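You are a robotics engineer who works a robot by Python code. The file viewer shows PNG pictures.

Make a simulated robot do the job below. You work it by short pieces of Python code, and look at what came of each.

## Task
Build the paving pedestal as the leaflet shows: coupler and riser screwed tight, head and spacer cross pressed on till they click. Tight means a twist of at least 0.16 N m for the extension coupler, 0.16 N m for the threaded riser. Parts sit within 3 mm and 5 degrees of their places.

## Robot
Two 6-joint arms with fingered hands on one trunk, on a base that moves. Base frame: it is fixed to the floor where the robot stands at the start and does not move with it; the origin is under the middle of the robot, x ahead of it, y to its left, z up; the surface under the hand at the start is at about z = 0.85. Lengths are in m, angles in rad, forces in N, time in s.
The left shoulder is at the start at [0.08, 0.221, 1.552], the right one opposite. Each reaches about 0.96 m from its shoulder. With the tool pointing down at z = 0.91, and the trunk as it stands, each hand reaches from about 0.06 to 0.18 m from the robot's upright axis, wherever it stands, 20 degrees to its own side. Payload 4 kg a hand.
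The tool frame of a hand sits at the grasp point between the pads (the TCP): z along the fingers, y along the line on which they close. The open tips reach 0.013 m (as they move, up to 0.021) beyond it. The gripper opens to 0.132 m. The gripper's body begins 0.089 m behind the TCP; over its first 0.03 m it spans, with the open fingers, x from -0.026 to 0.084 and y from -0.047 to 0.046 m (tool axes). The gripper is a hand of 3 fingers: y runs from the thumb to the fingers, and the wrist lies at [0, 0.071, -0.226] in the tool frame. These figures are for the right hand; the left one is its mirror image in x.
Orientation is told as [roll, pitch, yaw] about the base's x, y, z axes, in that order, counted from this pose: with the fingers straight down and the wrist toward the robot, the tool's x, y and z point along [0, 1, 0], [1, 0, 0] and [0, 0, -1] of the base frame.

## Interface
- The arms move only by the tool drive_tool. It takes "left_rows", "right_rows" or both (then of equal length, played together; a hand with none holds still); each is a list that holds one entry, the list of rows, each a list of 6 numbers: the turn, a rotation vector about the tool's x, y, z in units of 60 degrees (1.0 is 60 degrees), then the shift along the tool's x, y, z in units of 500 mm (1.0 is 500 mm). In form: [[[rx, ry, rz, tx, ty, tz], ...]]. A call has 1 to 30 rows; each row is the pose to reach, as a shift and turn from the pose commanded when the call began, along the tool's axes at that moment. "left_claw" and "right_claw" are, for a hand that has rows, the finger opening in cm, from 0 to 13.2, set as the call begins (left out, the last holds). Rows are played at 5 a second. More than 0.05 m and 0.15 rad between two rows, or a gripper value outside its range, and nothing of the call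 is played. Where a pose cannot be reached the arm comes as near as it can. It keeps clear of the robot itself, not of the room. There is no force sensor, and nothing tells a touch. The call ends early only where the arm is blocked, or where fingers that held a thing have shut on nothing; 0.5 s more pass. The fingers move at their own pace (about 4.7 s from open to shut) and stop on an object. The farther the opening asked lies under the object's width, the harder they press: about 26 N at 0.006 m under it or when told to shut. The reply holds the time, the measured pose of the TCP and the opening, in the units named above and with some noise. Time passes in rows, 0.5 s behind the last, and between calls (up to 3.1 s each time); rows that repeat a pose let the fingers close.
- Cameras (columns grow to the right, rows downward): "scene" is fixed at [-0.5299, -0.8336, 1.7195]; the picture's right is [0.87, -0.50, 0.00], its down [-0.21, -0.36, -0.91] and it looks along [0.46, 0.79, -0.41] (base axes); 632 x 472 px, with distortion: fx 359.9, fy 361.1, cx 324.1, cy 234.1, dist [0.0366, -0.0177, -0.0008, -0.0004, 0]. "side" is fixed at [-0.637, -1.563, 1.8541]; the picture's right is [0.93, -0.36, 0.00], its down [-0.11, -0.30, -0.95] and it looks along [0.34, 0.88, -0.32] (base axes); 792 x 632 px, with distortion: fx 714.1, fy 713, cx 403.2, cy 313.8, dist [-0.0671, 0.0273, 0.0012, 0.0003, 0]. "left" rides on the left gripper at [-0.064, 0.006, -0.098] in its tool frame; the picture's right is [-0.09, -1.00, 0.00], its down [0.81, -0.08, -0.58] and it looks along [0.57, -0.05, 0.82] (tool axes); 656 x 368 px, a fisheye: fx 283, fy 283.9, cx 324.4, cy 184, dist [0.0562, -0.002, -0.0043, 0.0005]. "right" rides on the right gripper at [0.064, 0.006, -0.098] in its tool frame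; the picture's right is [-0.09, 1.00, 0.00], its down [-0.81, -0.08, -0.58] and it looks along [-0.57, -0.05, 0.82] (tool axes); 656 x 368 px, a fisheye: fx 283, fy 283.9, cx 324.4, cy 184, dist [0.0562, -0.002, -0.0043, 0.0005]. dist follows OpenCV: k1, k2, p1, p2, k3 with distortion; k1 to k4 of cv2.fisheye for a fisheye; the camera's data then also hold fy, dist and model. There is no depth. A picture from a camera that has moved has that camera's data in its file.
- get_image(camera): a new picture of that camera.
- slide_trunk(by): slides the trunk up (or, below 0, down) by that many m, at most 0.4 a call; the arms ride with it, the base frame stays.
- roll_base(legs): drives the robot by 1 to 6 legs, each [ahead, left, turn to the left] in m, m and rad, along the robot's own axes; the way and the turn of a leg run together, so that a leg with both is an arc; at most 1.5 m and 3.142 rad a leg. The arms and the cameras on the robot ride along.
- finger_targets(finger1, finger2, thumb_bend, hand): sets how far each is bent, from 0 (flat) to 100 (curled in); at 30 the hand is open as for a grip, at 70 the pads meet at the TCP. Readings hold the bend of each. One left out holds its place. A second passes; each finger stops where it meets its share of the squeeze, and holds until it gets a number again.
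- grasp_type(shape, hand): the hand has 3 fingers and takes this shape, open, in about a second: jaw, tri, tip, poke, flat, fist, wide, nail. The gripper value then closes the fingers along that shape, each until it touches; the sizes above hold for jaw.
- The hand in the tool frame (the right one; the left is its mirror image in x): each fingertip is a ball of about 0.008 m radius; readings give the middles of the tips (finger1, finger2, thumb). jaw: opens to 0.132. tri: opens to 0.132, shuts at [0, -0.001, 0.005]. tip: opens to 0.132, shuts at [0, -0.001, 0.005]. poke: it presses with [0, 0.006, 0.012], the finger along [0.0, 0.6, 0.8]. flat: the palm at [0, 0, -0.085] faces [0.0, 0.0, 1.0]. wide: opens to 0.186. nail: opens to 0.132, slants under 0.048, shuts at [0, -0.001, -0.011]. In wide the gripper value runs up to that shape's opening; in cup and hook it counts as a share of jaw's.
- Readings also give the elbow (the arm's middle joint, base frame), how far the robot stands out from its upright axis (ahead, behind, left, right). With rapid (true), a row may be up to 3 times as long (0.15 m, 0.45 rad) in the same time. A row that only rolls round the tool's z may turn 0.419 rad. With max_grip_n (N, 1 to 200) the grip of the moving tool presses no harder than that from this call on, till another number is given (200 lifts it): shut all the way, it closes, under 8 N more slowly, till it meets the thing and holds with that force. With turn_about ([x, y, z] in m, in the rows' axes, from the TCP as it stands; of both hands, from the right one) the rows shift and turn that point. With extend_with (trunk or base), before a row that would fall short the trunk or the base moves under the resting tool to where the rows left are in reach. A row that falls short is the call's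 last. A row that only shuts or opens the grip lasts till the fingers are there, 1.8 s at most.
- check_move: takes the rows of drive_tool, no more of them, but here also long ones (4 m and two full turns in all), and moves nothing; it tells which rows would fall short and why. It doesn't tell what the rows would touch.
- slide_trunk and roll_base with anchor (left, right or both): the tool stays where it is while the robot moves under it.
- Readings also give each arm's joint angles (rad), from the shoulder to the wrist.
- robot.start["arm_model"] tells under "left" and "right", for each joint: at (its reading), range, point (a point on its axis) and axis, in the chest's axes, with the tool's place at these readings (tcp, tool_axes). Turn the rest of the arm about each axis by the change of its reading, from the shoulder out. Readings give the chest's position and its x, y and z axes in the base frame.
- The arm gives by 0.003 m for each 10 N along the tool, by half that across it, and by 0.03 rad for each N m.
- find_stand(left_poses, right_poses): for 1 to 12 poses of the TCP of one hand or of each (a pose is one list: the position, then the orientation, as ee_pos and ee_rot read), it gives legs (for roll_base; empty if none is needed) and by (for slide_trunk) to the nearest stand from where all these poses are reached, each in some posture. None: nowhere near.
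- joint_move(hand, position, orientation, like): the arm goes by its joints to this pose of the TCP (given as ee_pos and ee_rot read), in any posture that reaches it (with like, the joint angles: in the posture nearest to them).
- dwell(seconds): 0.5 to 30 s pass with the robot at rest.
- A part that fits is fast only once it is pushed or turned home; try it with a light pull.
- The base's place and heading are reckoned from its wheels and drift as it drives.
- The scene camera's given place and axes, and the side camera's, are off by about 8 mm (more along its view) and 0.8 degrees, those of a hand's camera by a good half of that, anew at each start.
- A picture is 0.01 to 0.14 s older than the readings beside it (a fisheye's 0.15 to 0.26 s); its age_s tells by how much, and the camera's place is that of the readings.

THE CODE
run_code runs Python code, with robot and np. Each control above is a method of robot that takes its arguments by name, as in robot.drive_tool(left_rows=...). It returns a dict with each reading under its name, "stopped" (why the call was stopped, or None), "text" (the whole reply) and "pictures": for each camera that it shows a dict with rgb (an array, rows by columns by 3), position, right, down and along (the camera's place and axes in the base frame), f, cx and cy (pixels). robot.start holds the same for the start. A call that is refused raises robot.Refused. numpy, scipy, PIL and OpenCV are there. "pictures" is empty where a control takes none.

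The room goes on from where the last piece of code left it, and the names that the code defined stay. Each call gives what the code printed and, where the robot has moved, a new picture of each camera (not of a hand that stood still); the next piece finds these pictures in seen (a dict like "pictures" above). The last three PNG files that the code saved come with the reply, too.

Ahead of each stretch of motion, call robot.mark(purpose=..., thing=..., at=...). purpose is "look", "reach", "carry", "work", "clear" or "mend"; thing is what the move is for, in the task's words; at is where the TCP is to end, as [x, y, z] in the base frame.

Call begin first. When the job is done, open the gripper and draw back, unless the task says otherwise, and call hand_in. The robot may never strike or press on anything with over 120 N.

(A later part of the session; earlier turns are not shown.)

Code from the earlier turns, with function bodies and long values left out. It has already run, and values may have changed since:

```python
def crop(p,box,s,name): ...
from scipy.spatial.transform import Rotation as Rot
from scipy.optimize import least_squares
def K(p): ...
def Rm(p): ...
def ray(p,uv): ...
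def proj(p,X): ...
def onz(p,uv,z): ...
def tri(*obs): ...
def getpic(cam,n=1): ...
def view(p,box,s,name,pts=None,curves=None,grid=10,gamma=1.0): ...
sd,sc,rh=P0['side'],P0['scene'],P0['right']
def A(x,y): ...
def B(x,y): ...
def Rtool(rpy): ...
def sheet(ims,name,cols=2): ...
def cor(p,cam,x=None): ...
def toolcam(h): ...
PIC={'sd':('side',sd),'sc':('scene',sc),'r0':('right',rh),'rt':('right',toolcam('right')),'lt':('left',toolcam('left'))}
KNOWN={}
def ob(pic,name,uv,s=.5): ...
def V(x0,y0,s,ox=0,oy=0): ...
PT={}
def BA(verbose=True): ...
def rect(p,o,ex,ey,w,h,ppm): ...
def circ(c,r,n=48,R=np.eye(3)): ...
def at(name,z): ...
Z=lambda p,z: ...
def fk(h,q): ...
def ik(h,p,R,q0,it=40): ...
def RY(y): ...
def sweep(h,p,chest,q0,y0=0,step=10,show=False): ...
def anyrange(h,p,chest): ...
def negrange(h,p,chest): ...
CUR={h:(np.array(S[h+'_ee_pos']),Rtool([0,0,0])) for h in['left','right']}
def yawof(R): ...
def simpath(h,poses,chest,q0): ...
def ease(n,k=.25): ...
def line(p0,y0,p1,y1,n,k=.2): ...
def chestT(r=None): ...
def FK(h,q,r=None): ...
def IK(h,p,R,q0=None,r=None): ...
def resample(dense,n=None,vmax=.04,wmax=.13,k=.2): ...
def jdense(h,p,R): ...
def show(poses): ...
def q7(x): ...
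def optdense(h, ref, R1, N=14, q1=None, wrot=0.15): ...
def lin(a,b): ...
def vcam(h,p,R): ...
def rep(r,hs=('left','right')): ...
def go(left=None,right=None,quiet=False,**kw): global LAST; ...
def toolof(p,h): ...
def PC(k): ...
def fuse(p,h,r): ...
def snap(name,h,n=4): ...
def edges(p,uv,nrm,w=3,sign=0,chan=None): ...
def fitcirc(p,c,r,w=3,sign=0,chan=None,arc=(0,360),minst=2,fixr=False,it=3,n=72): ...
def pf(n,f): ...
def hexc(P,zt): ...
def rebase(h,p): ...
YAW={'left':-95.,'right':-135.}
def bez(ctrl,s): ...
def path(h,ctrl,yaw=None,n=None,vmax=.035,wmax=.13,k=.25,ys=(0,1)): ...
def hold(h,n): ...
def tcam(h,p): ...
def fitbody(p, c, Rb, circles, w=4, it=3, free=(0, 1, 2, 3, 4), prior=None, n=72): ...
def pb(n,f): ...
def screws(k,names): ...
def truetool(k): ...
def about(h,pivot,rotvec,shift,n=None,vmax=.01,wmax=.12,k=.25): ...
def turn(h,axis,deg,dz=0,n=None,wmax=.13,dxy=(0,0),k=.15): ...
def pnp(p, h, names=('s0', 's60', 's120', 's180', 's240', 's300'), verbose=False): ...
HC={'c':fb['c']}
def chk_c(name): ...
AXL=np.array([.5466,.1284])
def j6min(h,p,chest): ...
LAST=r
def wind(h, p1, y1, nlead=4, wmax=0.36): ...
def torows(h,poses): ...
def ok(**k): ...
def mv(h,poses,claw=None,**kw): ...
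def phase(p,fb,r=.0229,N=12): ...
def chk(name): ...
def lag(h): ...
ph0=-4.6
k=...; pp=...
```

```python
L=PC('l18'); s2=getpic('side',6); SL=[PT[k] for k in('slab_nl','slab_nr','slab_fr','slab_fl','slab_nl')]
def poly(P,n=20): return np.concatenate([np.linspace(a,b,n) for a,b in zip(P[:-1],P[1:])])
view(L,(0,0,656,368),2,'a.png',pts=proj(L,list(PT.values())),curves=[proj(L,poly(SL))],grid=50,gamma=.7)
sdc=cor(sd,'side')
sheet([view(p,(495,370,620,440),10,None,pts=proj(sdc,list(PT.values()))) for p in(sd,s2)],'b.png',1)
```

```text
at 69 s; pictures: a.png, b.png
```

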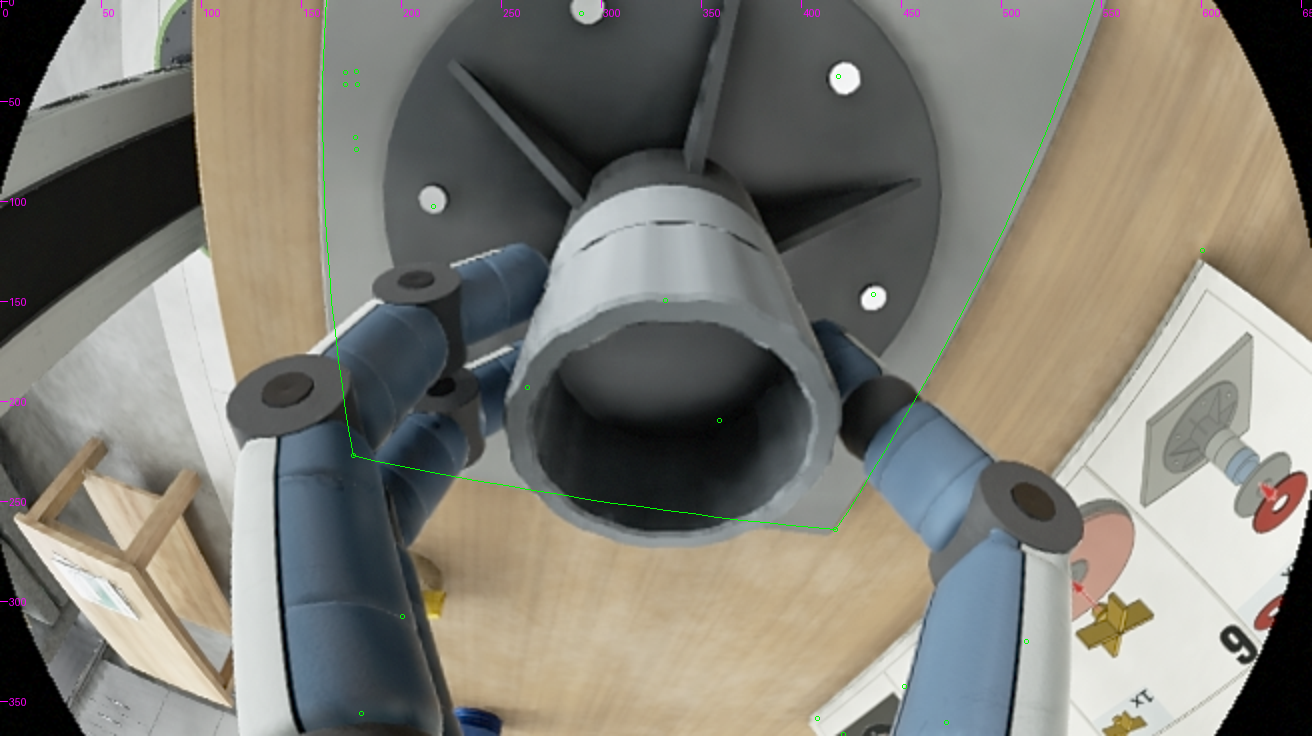

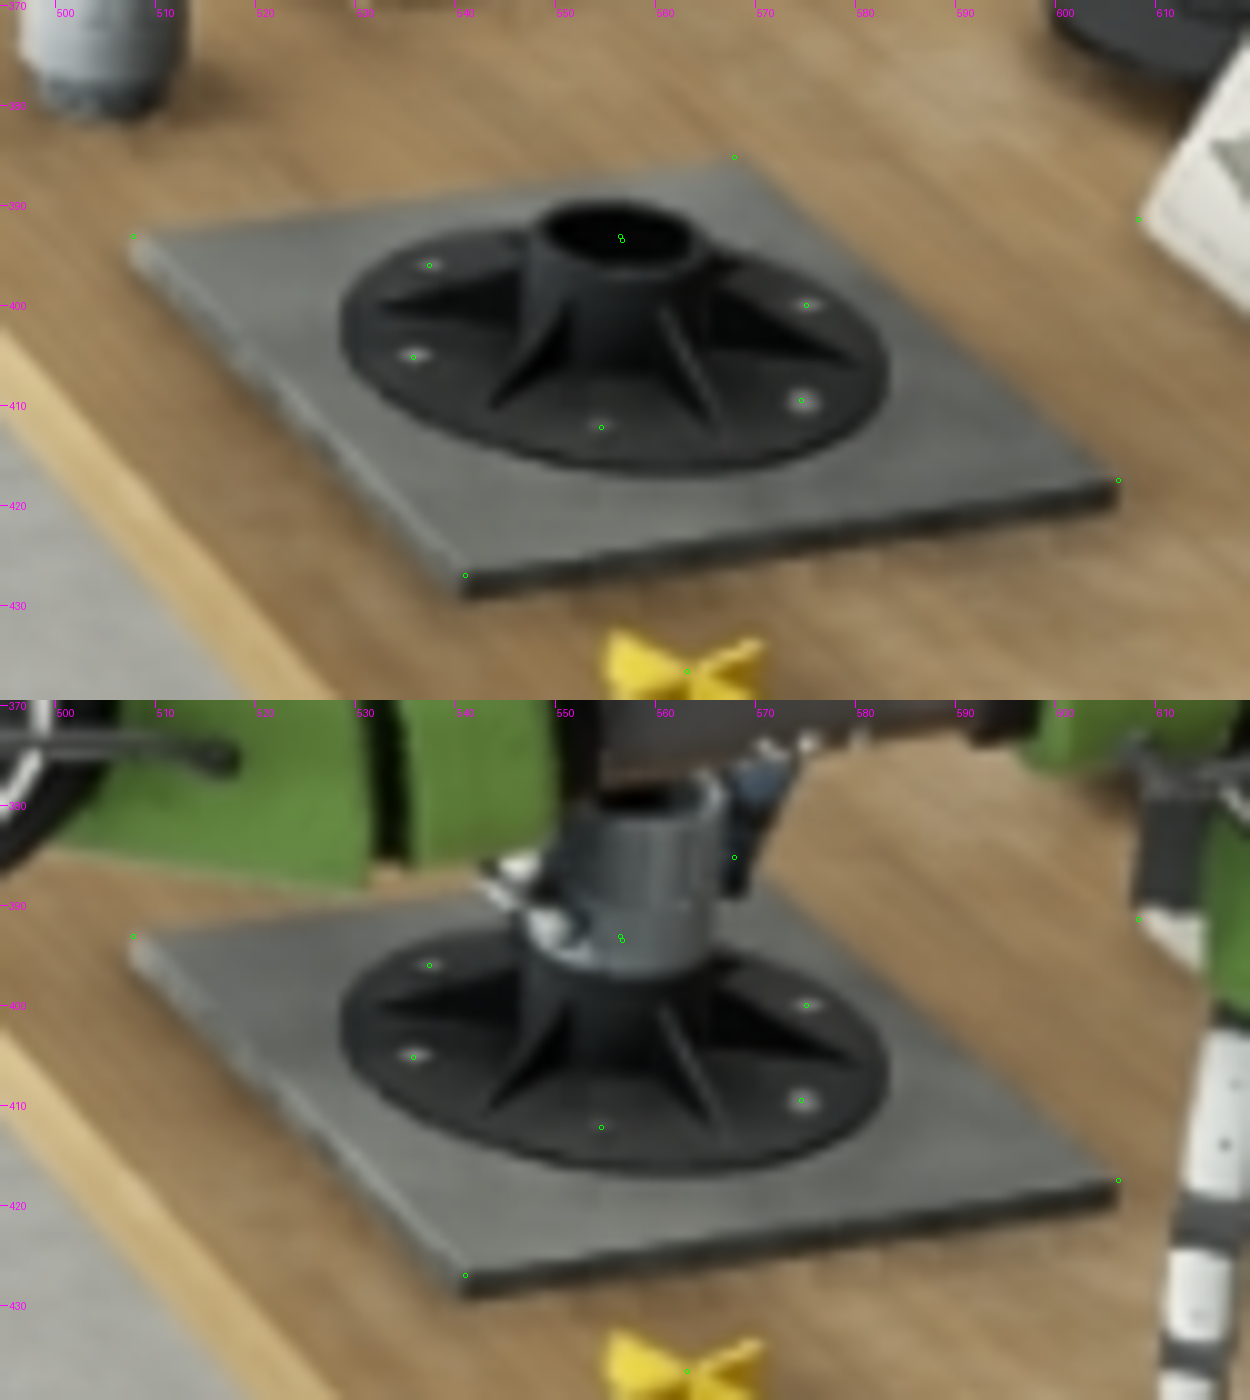

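```python
robot.mark(purpose='clear',thing='extension coupler',at=[.60,.37,1.02])
mv('left',hold('left',1),claw=7.5)
rs=PT['riser']; g=Z(rs,.883)
rebase('right',(np.array(LAST['right_ee_pos'])+CUR['right'][0])/2)
pl=path('left',[Z(AXL,1.0),Z(AXL,1.03),(.555,.2,1.03),(.60,.37,1.02)],-148,vmax=.035,ys=(.15,1))
pr=path('right',[Z(rs,.97),Z(rs,.93),g],-100,n=len(pl)); show(pl)
if ok(left=pl,right=pr):
    robot.mark(purpose='reach',thing='threaded riser',at=g.tolist())
    go(pl,pr,left_claw=13.2,right_claw=7.2); YAW.update(left=-148.,right=-100.)
    r2=snap('r2','right'); l19=snap('l19','left'); Rr=PC('r2')
    f=fitcirc(Rr,rs,.019,sign=-1,chan=[0,.5,.5],w=6,arc=(-90,70)); pf('top',f)
    view(Rr,(220,60,440,330),4.5,'a.png',pts=f['e'],curves=[proj(Rr,circ(Z(rs,z),r)) for z,r in((.9239,.019),(.887,.019),(.887,.0274),(.8685,.0274))])
```

```text
t 70.7 stopped None chest [0.0028, -0.0014, 1.5907]
left [0.5458 0.1299 0.9237] yaw -179.9 err mm [-0.8  1.5  0.4] mrad [1. 4. 2.] open 0.075 tips [[-12.2, 45.4, 5.3], [12.4, 45.2, 5.2], [-0.6, -47.4, 4.3]] q [-0.229, 0.079, 0.0, 1.398, -0.204, -0.805, -2.82]
[0.547 0.128 0.934] [  0.   0. 180.]
[0.547 0.129 0.956] [  0.   0. 180.]
[0.547 0.134 0.988] [   0.    0. -178.]
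[0.55  0.151 1.01 ] [   0.    0. -171.]
[0.555 0.177 1.02 ] [   0.    0. -164.]
[0.562 0.21  1.024] [   0.    0. -158.]
[0.569 0.242 1.025] [   0.    0. -154.]
[0.576 0.275 1.025] [   0.    0. -151.]
[0.584 0.307 1.023] [   0.    0. -149.]
[0.592 0.339 1.022] [   0.    0. -148.]
[0.597 0.36  1.021] [   0.    0. -148.]
[0.6  0.37 1.02] [   0.    0. -148.]
t 73.7 stopped None chest [0.0032, -0.0005, 1.5902]
left [0.5988 0.3706 1.0199] yaw -147.9 err mm [-1.2  0.6 -0.1] mrad [0. 0. 1.] open 0.1308 tips [[-12.3, 74.0, 4.9], [12.5, 74.3, 6.2], [0.7, -75.3, 4.3]] q [0.243, 0.239, 0.0, 1.475, -0.232, -1.051, -2.777]
right [ 0.4533 -0.2981  0.884 ] yaw -99.9 err mm [-1.1  0.3  1. ] mrad [-3.  9.  2.] open 0.0729 tips [[12.7, 44.4, 5.1], [-12.0, 43.7, 5.6], [-0.4, -44.6, 5.4]] q [0.387, 0.066, 0.0, 1.292, 0.675, -1.546, 1.274]
top [ 0.4517 -0.2976  0.9239] r 0.0190 res 0.08 32
at 74 s; pictures: scene, right, left, side, a.png
```

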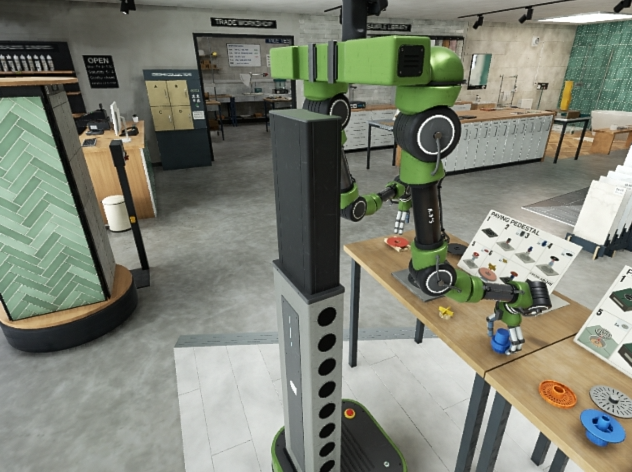

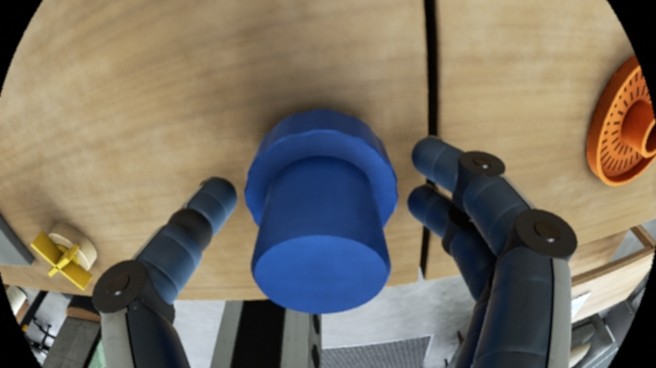

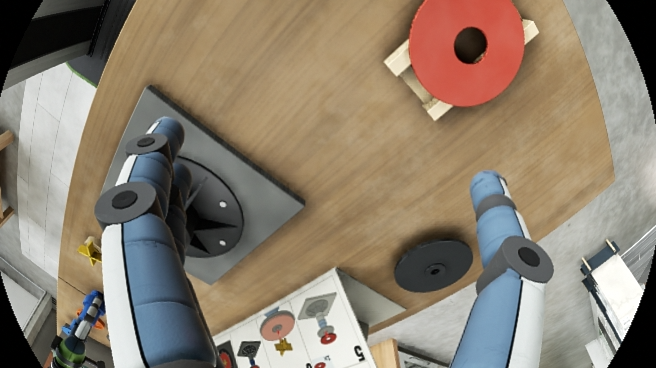

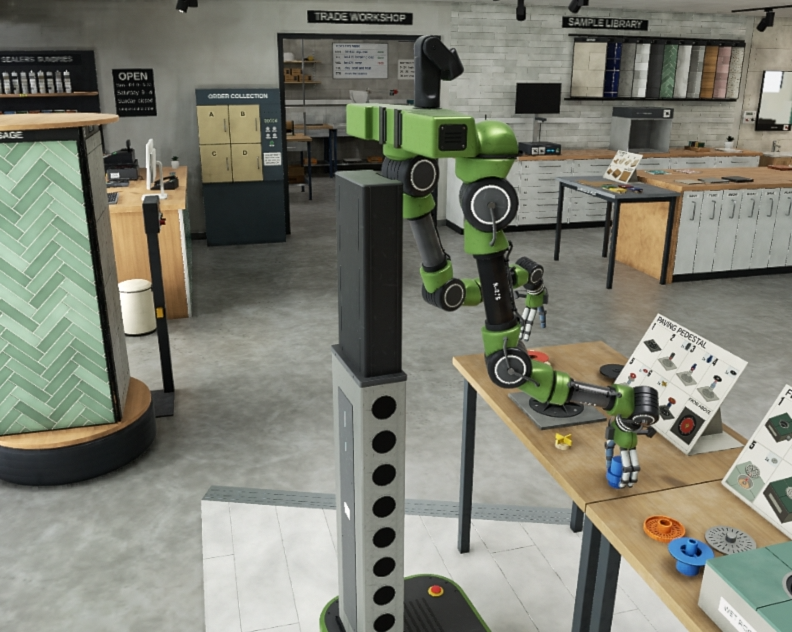

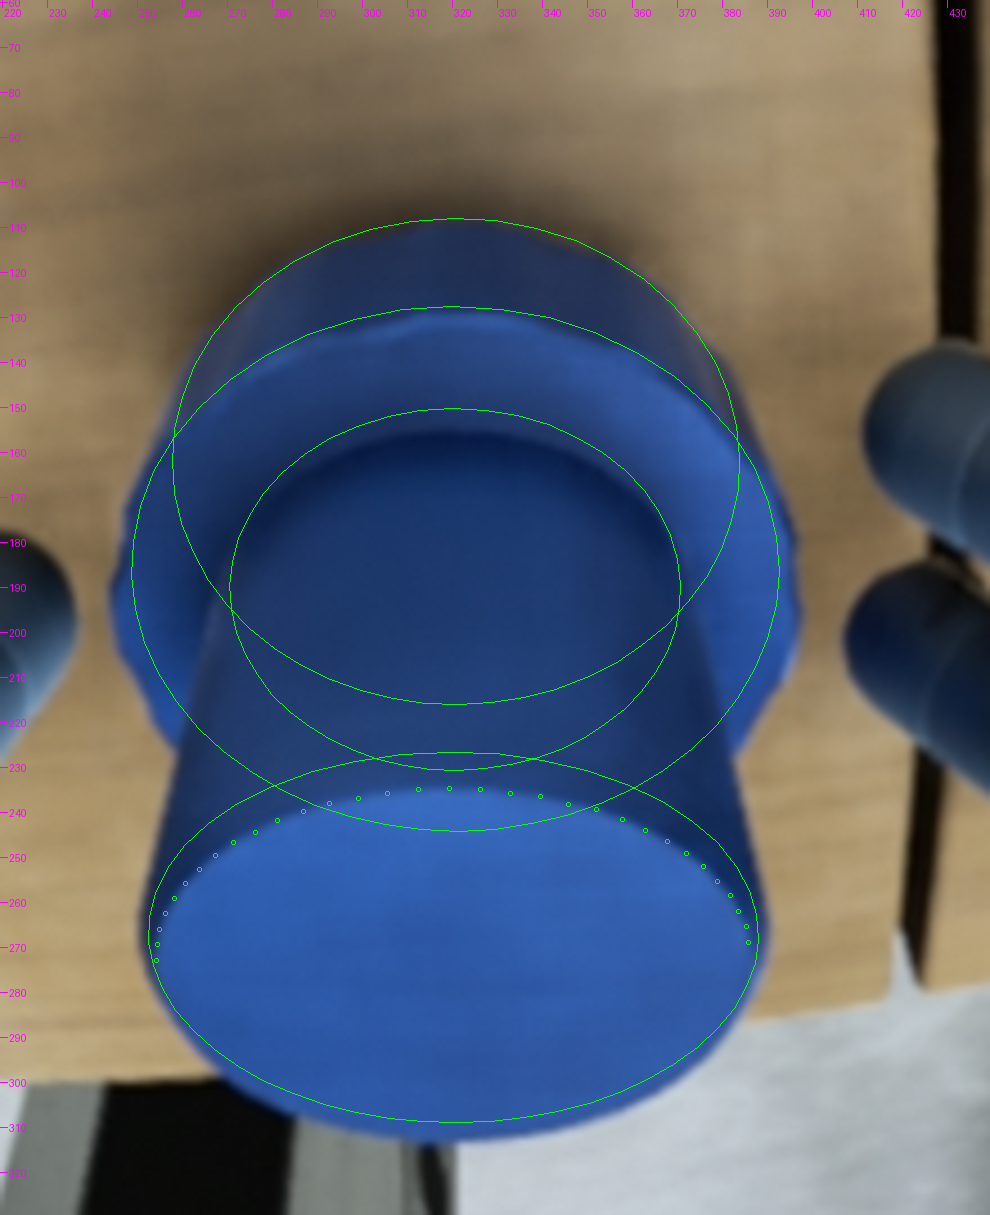

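```python
f=fitcirc(Rr,f['c'],.019,w=3,arc=[(-80,60),(125,215)]); pf('top',f); ob('r2','riser',f['uv'],.6)
L=PC('l19'); fr=fitcirc(L,PT['red'],.016,sign=1,chan=[1,-1,0],w=4); pf('redi',fr); fr=fitcirc(L,PT['red'],.058,sign=-1,chan=[1,-1,0],w=4,arc=[(-185,20)]); pf('red',fr); ob('l19','red',fr['uv'])
fh=fitcirc(L,PT['head'],.059,sign=1,w=4); pf('head',fh)
screws('l19',['s0','s60'])
allp=[PT[k] for k in PT if k not in KNOWN]
sheet([view(L,(375,0,545,130),4,None,pts=np.r_[fr['e'],proj(L,allp)]),view(L,(385,225,485,305),6.5,None,pts=np.r_[fh['e'],proj(L,allp)],gamma=.7),view(L,(190,180,360,310),4,None,pts=proj(L,allp)),view(Rr,(0,205,110,295),6,None,pts=proj(Rr,allp))],'a.png')
```

```text
top [ 0.4516 -0.2976  0.9239] r 0.0191 res 0.07 46
redi [0.6726 0.4811 0.8718] r 0.0166 res 0.13 72
red [0.6727 0.4817 0.8718] r 0.0591 res 0.06 40
head [0.8753 0.2658 0.878 ] r 0.0590 res 0.16 64
s0 [222.1 242.4] [ 0.4 -0.6] 17
s60 [222.2 204. ] [ 0.7 -0.6] 25
at 74 s; pictures: a.png
```

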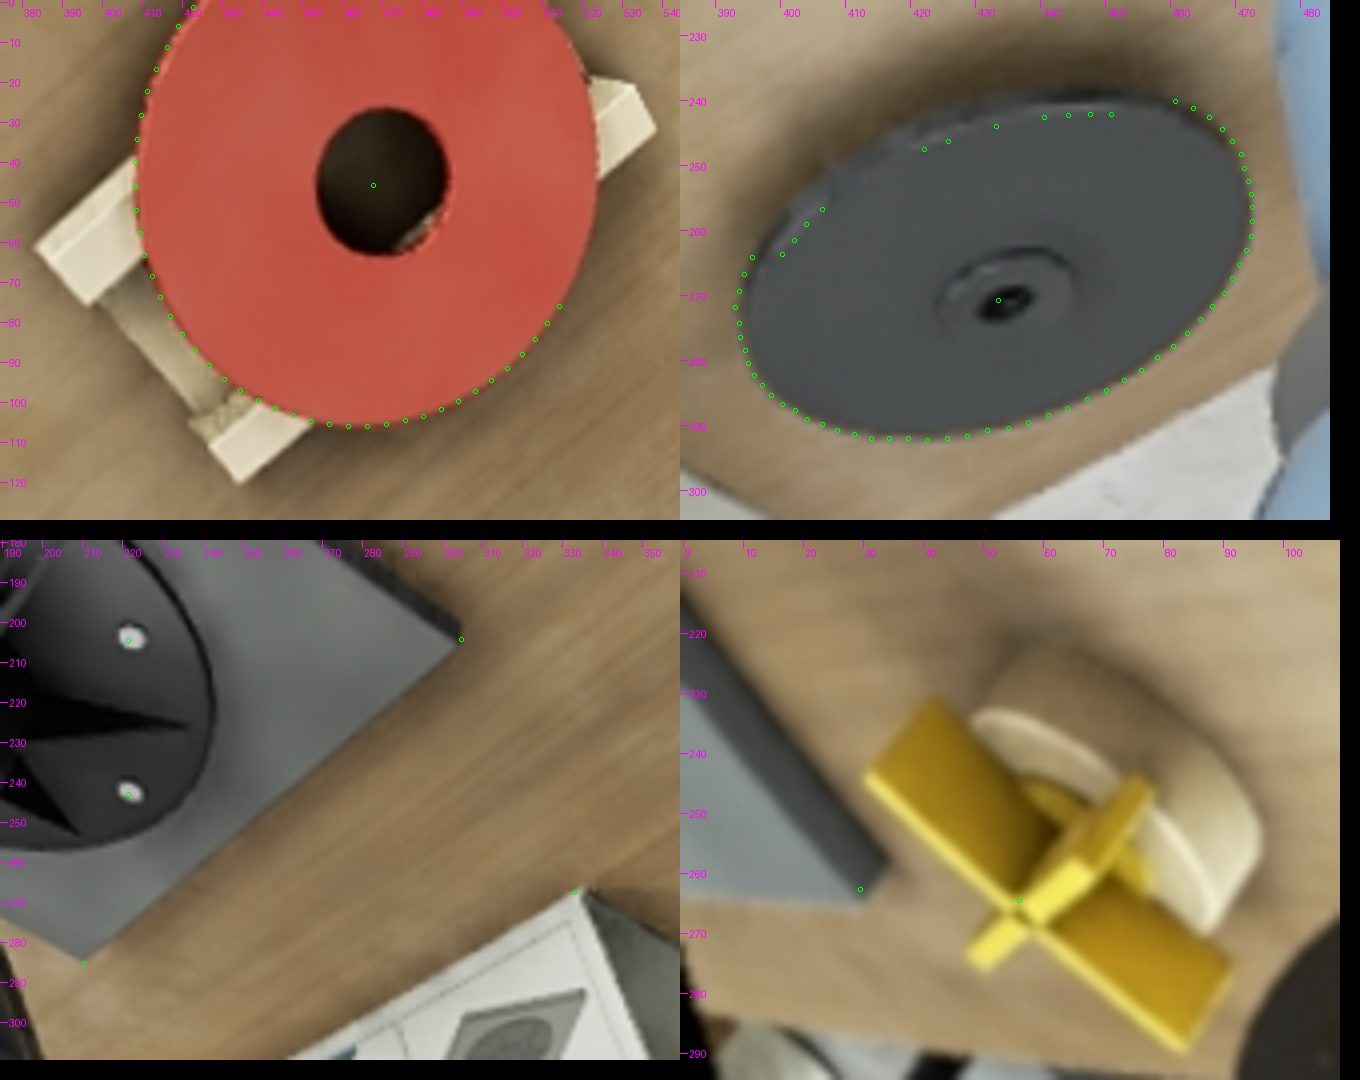

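```python
ob('l19','head',V(385,225,6.5,680,0)(1005,303)); a=V(190,180,4,0,540); ob('l19','slab_fr',a(460,646)); ob('l19','slab_nr',a(82,961)); a=V(0,205,6,680,540); ob('r2','cross',a(1020,917),.7); ob('r2','slab_nl',a(864,906),.8)
BA(['base_top','red','head','riser','cross','slab_fr','slab_nl','slab_nr','slab_fl'])
Tc=tcam('right',r2); a,R=truetool('r2'); top=R.T@(PT['riser']-a); dn=R.T@[0,0,-1]; print('top in tool',top,dn)
# dims of the upright riser from this view
def fitzr(p,c,dn,z,r,arcs,sign=0,chan=None,fixr=False):
    for k in range(3):
        f=fitcirc(p,c+dn*z,r,sign=sign,chan=chan,arc=arcs,w=4 if k==0 else 2,it=1,minst=1)
        def res(x):
            X=onz(p,f['e'],(c+dn*x[0])[2]); return (np.linalg.norm(X-(c+dn*x[0]),axis=1)-(r if fixr else x[1]))*1e3
        s=least_squares(res,[z,r],x_scale=.001,loss='cauchy',f_scale=.3); z=s.x[0]; r=r if fixr else s.x[1]
    return round(z,4),round(r,4),np.median(np.abs(s.fun)).round(2)
print('post foot',fitzr(Tc,top,dn,.035,.02,(-65,65),1,[0,.5,.5]),fitzr(Tc,top,dn,.035,.02,(-65,65),1,[0,.5,.5],True))
print('collar top',fitzr(Tc,top,dn,.035,.0285,(-115,115),-1,[-1,0,1])); print('collar bottom',fitzr(Tc,top,dn,.053,.0285,(-50,50),-1,[-1,0,1],True))
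b=PT['base_top']; off=np.array([.07,0,0])
for z,y0,y1 in[(1.0,0,0),(.98,0,-128),(.98,-128,212),(.974,212,-128),(.968,-128,212)]:
    Q=simpath('right',[(Z(b,z),RY(y)) for y in np.linspace(y0,y1,30)],np.array(LAST['chest position'])+off,IK('right',Z(b,z)-off,RY(y0 if y0<100 else 150),np.array([-.6,.3,0,1.2,0,-1,-np.clip(np.radians(y0-40),-2.8,2.8)]))[0]); print(z,y0,y1,Q.min(0).round(2),Q.max(0).round(2))
```

```text
cost 40.11428247707774 zt 0.8523752685171561 0.00154065824265627
[]
side [-0.003  -0.0004  0.0044 -0.0099  0.0081 -0.0049] [0.0042 0.004  0.0036 0.0016 0.0017 0.002 ]
scene [ 0.0009  0.0005  0.0037 -0.0065 -0.0045  0.002 ] [0.0038 0.0041 0.003  0.0022 0.0022 0.0025]
right [ 0.0012 -0.008   0.0067  0.0004  0.0016  0.0025] [0.0006 0.0005 0.0006 0.0028 0.002  0.0019]
left [-0.0047 -0.0005 -0.0008  0.0006  0.0049 -0.0061] [0.0005 0.0004 0.0006 0.0021 0.0018 0.0017]
base_top [0.546  0.1291 0.9025] [0.0005 0.0005 0.0008]
cross [ 0.435  -0.0794  0.8795] [0.0006 0.0008 0.0008]
head [0.8786 0.2628 0.8784] [0.0014 0.0008 0.0012]
red [0.6727 0.4805 0.871 ] [0.0011 0.0009 0.0013]
riser [ 0.4541 -0.2983  0.9245] [0.0007 0.0006 0.0009]
slab_fl [0.4494 0.2589 0.8614] [0.0006 0.0006 0.0007]
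slab_fr [0.6667 0.2381 0.8619] [0.0008 0.0009 0.0008]
slab_nl [0.4261 0.0208 0.8617] [0.0007 0.0009 0.0007]
slab_nr [0.6425 0.0003 0.8618] [0.0008 0.001  0.0007]
top in tool [ 0.001   0.0002 -0.0408] [ 0.0067 -0.0046  1.    ]
post foot (np.float64(0.0321), np.float64(0.0214), np.float64(0.19)) (np.float64(0.0349), 0.02, np.float64(0.06))
collar top (np.float64(0.0359), np.float64(0.0289), np.float64(0.21))
collar bottom (np.float64(0.0553), 0.0285, np.float64(0.2))
1.0 0 0 [-0.65  0.63  0.    0.81  0.44 -1.99  0.71  0.  ] [-0.65  0.63  0.    0.81  0.44 -1.99  0.71  0.  ]
0.98 0 -128 [-0.7   0.22  0.    0.7   0.17 -1.92  0.68  0.  ] [-0.59  0.66  0.    1.39  0.7  -0.93  2.88  0.  ]
0.98 -128 212 [-0.86  0.22  0.    0.51 -0.7  -1.97 -2.9   0.  ] [-0.59  0.76  0.    1.39  0.7  -0.93  2.88  0.  ]
0.974 212 -128 [-0.86  0.22  0.    0.44 -0.7  -1.93 -2.9   0.  ] [-0.59  0.79  0.    1.37  0.7  -0.91  2.88  0.  ]
0.968 -128 212 [-0.86  0.22  0.    0.34 -0.7  -1.89 -2.89  0.  ] [-0.59  0.83  0.    1.35  0.7  -0.9   2.87  0.  ]
at 74 s; pictures: none, as the robot has not moved
```

```python
mv('right',hold('right',1),claw=4.0,max_grip_n=12)
RC=[(0,.0192,[(-80,80)],-1,[0,.5,.5]),(0,.0192,[(140,220)],0,None),(.035,.02,[(-60,60)],1,[0,.5,.5]),(.0359,.0289,[(-112,-75),(75,112)],-1,[-1,0,1]),(.0553,.0285,[(-50,50)],-1,[-1,0,1])]
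r3=snap('r3','right')
for k in('r2','r3'): pb(k,fitbody(tcam('right',PIC[k][1]),top+[0,0,-.001],np.eye(3),RC,w=6))
g=Z(b,.998)-[.072,0,0]
pp=path('right',[Z(rs,.95),Z(rs,1.0),g+[0,-.1,.005],g],-8,vmax=.035,ys=(.25,1)); print(len(pp))
if .047<LAST['right_opening']<.06 and ok(right=pp):
    robot.mark(purpose='carry',thing='threaded riser',at=Z(b,.998).tolist()); mv('right',pp)
    r4=snap('r4','right'); PRE=LAST
    view(PC('r4'),(0,0,656,368),2,'a.png',pts=proj(PC('r4'),allp),grid=50,gamma=.7)
```

```text
t 74.8 stopped None chest [0.0033, -0.0005, 1.5902]
right [ 0.4533 -0.2981  0.8839] yaw -99.9 err mm [-1.1  0.3  0.9] mrad [-2. 11.  2.] open 0.05 tips [[11.8, 33.6, 5.0], [-11.9, 32.8, 5.8], [0.7, -33.6, 3.4]] q [0.386, 0.066, 0.0, 1.292, 0.675, -1.545, 1.276]
r2 [ 0.0001  0.0002 -0.0403] axis [ 0.026  -0.0035  0.9997] res 0.35 103
r3 [ 0.0006  0.0018 -0.0409] axis [ 0.0179 -0.0135  0.9997] res 0.32 102
20
right hand would fall short: row 13, 14, 15, 16, 17, 18 (row 13: joint 5 at its end (1 is at the shoulder); short by 0.029 m and 0.122 rad; another posture of the arm reaches the last pose; with extend_with the robot looks for a place from which the rows are in reach)
right fingertips at the last pose, as now bent (base frame): [[0.509, 0.137, 0.993], [0.505, 0.113, 0.993], [0.44, 0.134, 0.994]]
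at 75 s; pictures: scene, right, side
```

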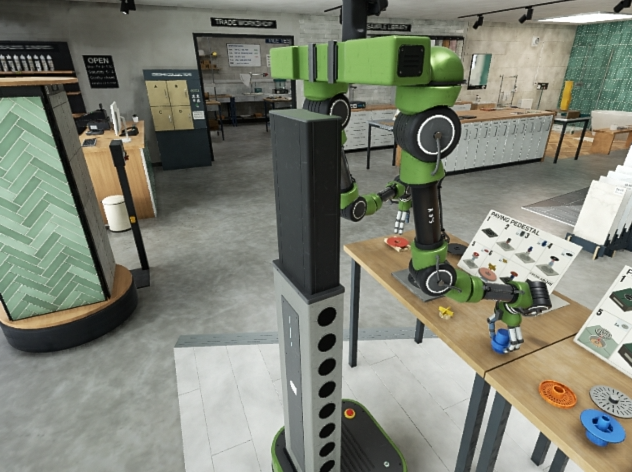

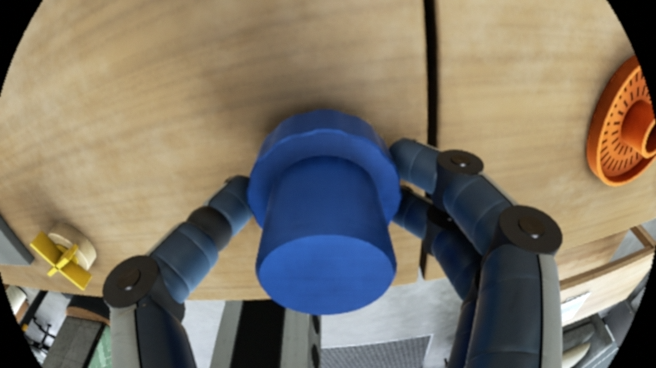

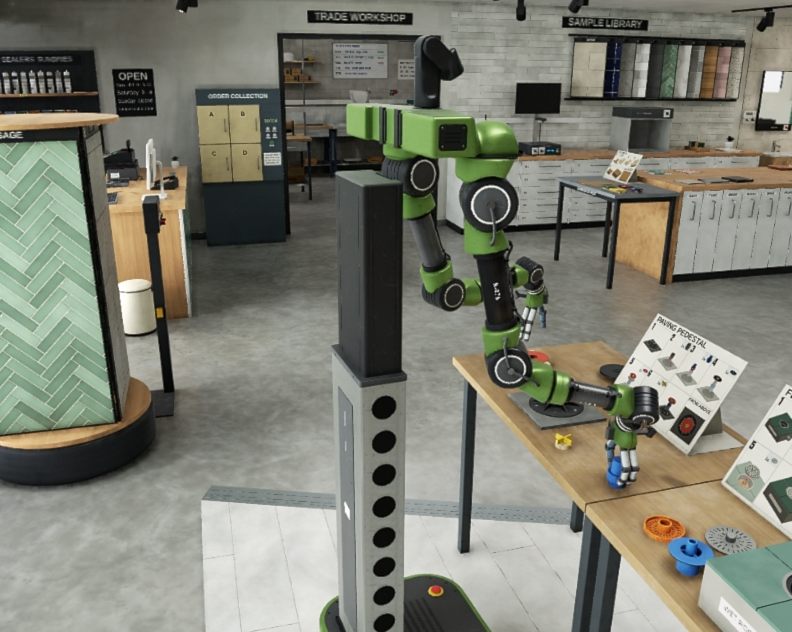

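```python
ctrl=[CUR['right'][0],Z(rs,.94),Z(rs,.95)+[0,.05,0],g+[.01,-.1,.0],g]
D=[(bez(ctrl,s),RY(-100+92*s**2.2)) for s in np.linspace(0,1,120)]; pp=resample(D,None,.035,.13,.25); show(pp)
if ok(right=pp):
    robot.mark(purpose='carry',thing='threaded riser',at=Z(b,.998).tolist()); mv('right',pp)
    r4=snap('r4','right'); PRE=LAST
    view(PC('r4'),(0,0,656,368),2,'a.png',pts=proj(PC('r4'),allp),grid=50,gamma=.7)
    pb('r4',fitbody(tcam('right',r4),top+[0,0,-.001],np.eye(3),RC,w=6))
```

```text
[ 0.454 -0.298  0.892] [   0.    0. -100.]
[ 0.455 -0.293  0.906] [  0.   0. -99.]
[ 0.455 -0.278  0.923] [  0.   0. -97.]
[ 0.457 -0.251  0.936] [  0.   0. -93.]
[ 0.459 -0.22   0.947] [  0.   0. -88.]
[ 0.462 -0.187  0.955] [  0.   0. -83.]
[ 0.464 -0.154  0.962] [  0.   0. -77.]
[ 0.467 -0.122  0.968] [  0.   0. -72.]
[ 0.469 -0.089  0.974] [  0.   0. -66.]
[ 0.471 -0.055  0.979] [  0.   0. -60.]
[ 0.473 -0.022  0.984] [  0.   0. -53.]
[0.474 0.01  0.988] [  0.   0. -46.]
[0.475 0.039 0.991] [  0.   0. -39.]
[0.476 0.065 0.994] [  0.   0. -31.]
[0.476 0.088 0.996] [  0.   0. -24.]
[0.475 0.106 0.997] [  0.   0. -18.]
[0.475 0.118 0.998] [  0.   0. -13.]
[0.474 0.125 0.998] [  0.   0. -10.]
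[0.474 0.129 0.998] [ 0.  0. -8.]
t 79.9 stopped None chest [0.004, 0.0015, 1.5895]
right [0.4727 0.1302 0.9982] yaw -8.1 err mm [-1.3  1.1  0.2] mrad [-3.  2. -1.] open 0.0501 tips [[11.9, 33.8, 5.8], [-11.9, 32.8, 5.8], [0.7, -33.6, 3.4]] q [-0.635, 0.576, 0.0, 0.895, 0.508, -1.962, 0.852]
r4 [ 0.0011  0.0016 -0.041 ] axis [ 0.0049 -0.0048  1.    ] res 0.18 68
at 80 s; pictures: scene, right, side, a.png
```

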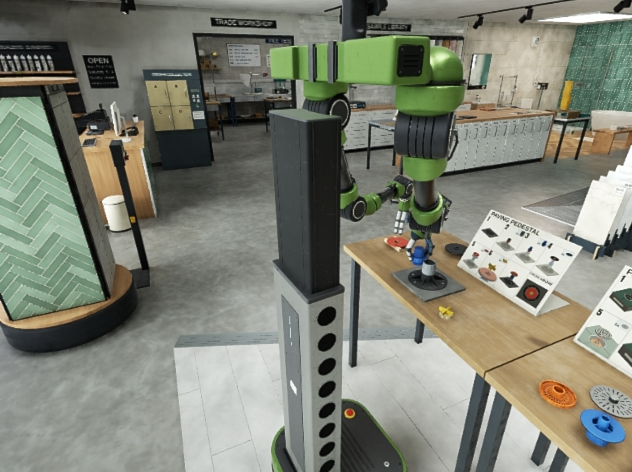

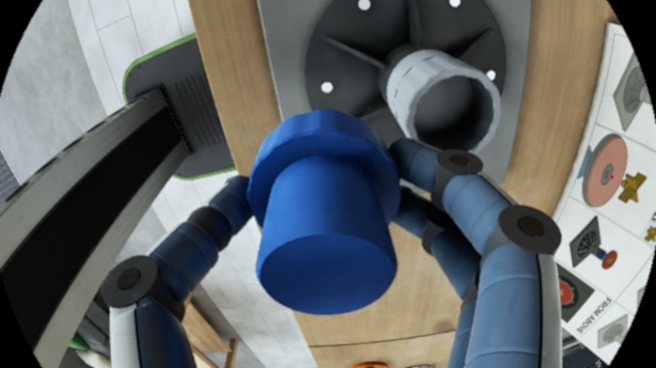

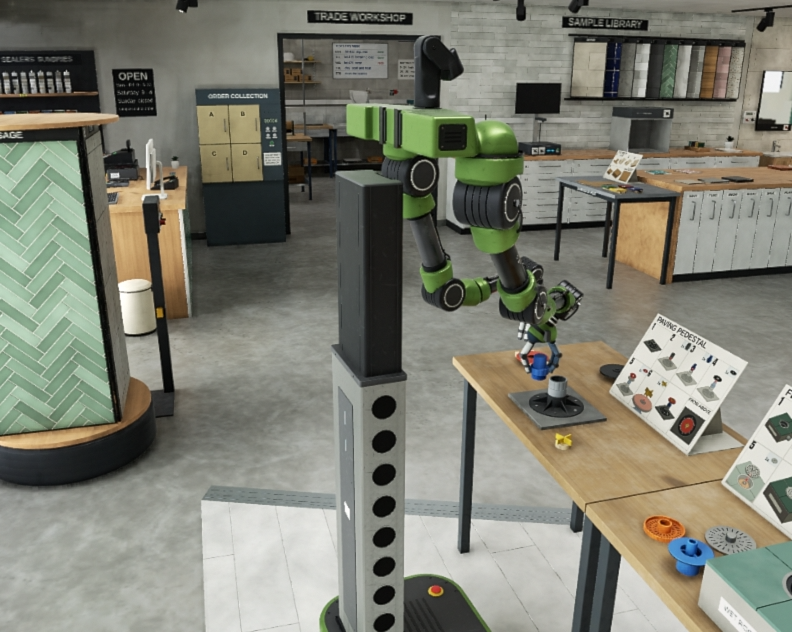

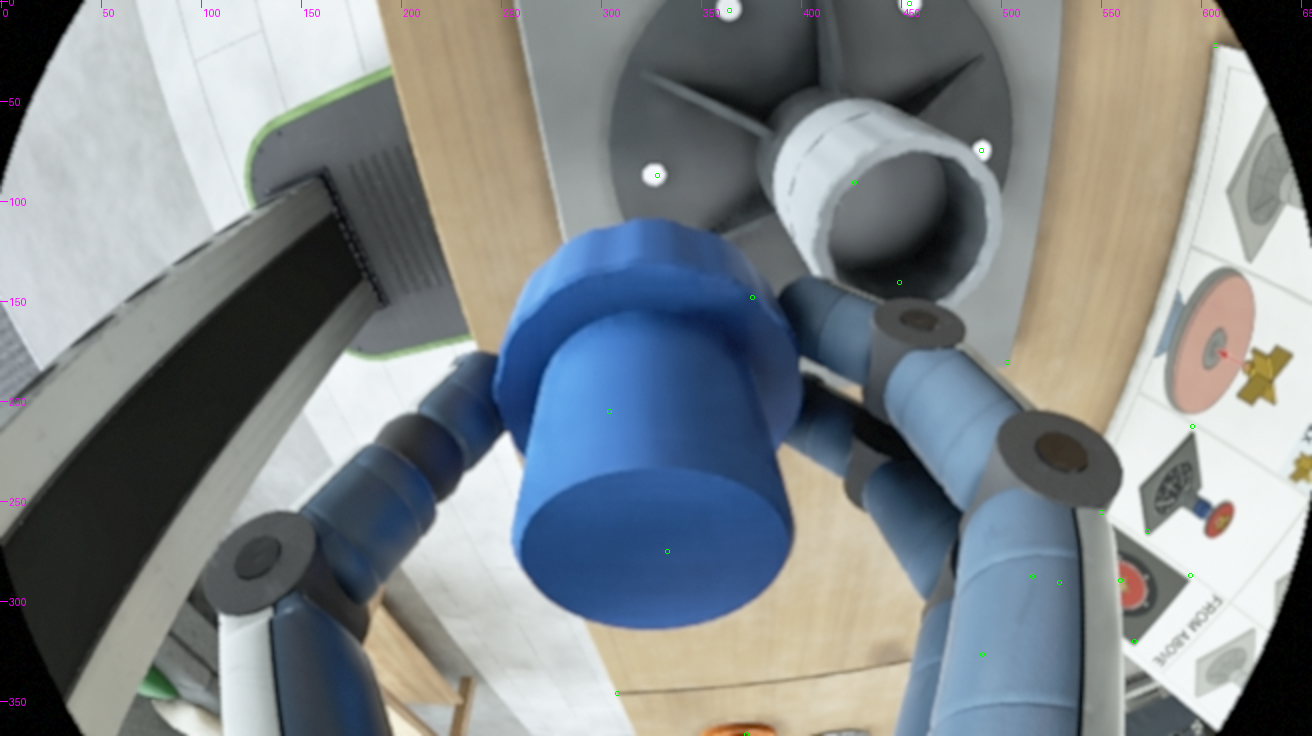

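```python
pf('coupler top',fitcirc(PC('r4'),Z(b,.953),.0229,sign=1,arc=(-40,200)))
def roll(legs,**kw):
    global LAST
    o=np.array(LAST['robot x, y, heading']); r=robot.roll_base(legs=legs,**kw); n=np.array(r['robot x, y, heading']); Q=Rot.from_rotvec([0,0,n[2]-o[2]]).as_matrix(); LAST=r
    for h in CUR:
        if kw.get('anchor') in(h,'both'): continue
        CUR[h]=(np.r_[n[:2],0]+Q@(CUR[h][0]-np.r_[o[:2],0]),Q@CUR[h][1]); YAW[h]+=np.degrees(n[2]-o[2])
    print(o,n); rep(r); return r
roll([[.072,0,0]])
r5=snap('r5','right'); l20=snap('l20','left')
o=pnp(r5,'right'); print(o and (o[0],o[2:4]),r5['tcp'][0])
fb=fitbody(tcam('right',r5),top+[0,0,-.001],np.eye(3),RC,w=6); pb('r5',fb)
view(PC('r5'),(180,0,480,330),3.6,'a.png',pts=np.r_[fb['e'],proj(PC('r5'),allp)],gamma=.7,curves=[proj(PC('r5'),circ(Z(b,.953),r)) for r in(.0229,.0274)])
view(PC('l20'),(0,0,656,368),2,'b.png',pts=proj(PC('l20'),allp),grid=50,gamma=.7)
```

```text
coupler top [0.5452 0.1296 0.953 ] r 0.0233 res 0.25 48
[0.0013 0.0011 0.004 ] [ 0.0723  0.0034 -0.003 ]
t 81.9 stopped None chest [0.0741, 0.001, 1.5904]
left [0.6675 0.3716 1.0203] yaw -147.9 err mm [-6.1  3.5  0.3] mrad [ 0. -2.  8.] open 0.1308 tips [[-12.3, 74.0, 4.9], [12.5, 74.3, 6.2], [0.7, -75.3, 4.3]] q [0.243, 0.236, 0.0, 1.482, -0.234, -1.052, -2.777]
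right [0.5433 0.1295 0.9989] yaw -8.1 err mm [-2.6  1.4  0.9] mrad [-1.  0.  6.] open 0.0501 tips [[11.9, 33.8, 5.8], [-11.9, 32.8, 5.8], [0.7, -33.6, 3.4]] q [-0.635, 0.572, 0.0, 0.899, 0.508, -1.962, 0.853]
(array([0.5469, 0.1295, 0.9978]), (['s0', 's60', 's120', 's180'], np.float64(0.2909928133323092))) [0.5432 0.1292 0.9996]
r5 [ 0.0016  0.0013 -0.0412] axis [-0.0005  0.0016  1.    ] res 0.42 75
at 82 s; pictures: scene, right, left, side, a.png, b.png
```

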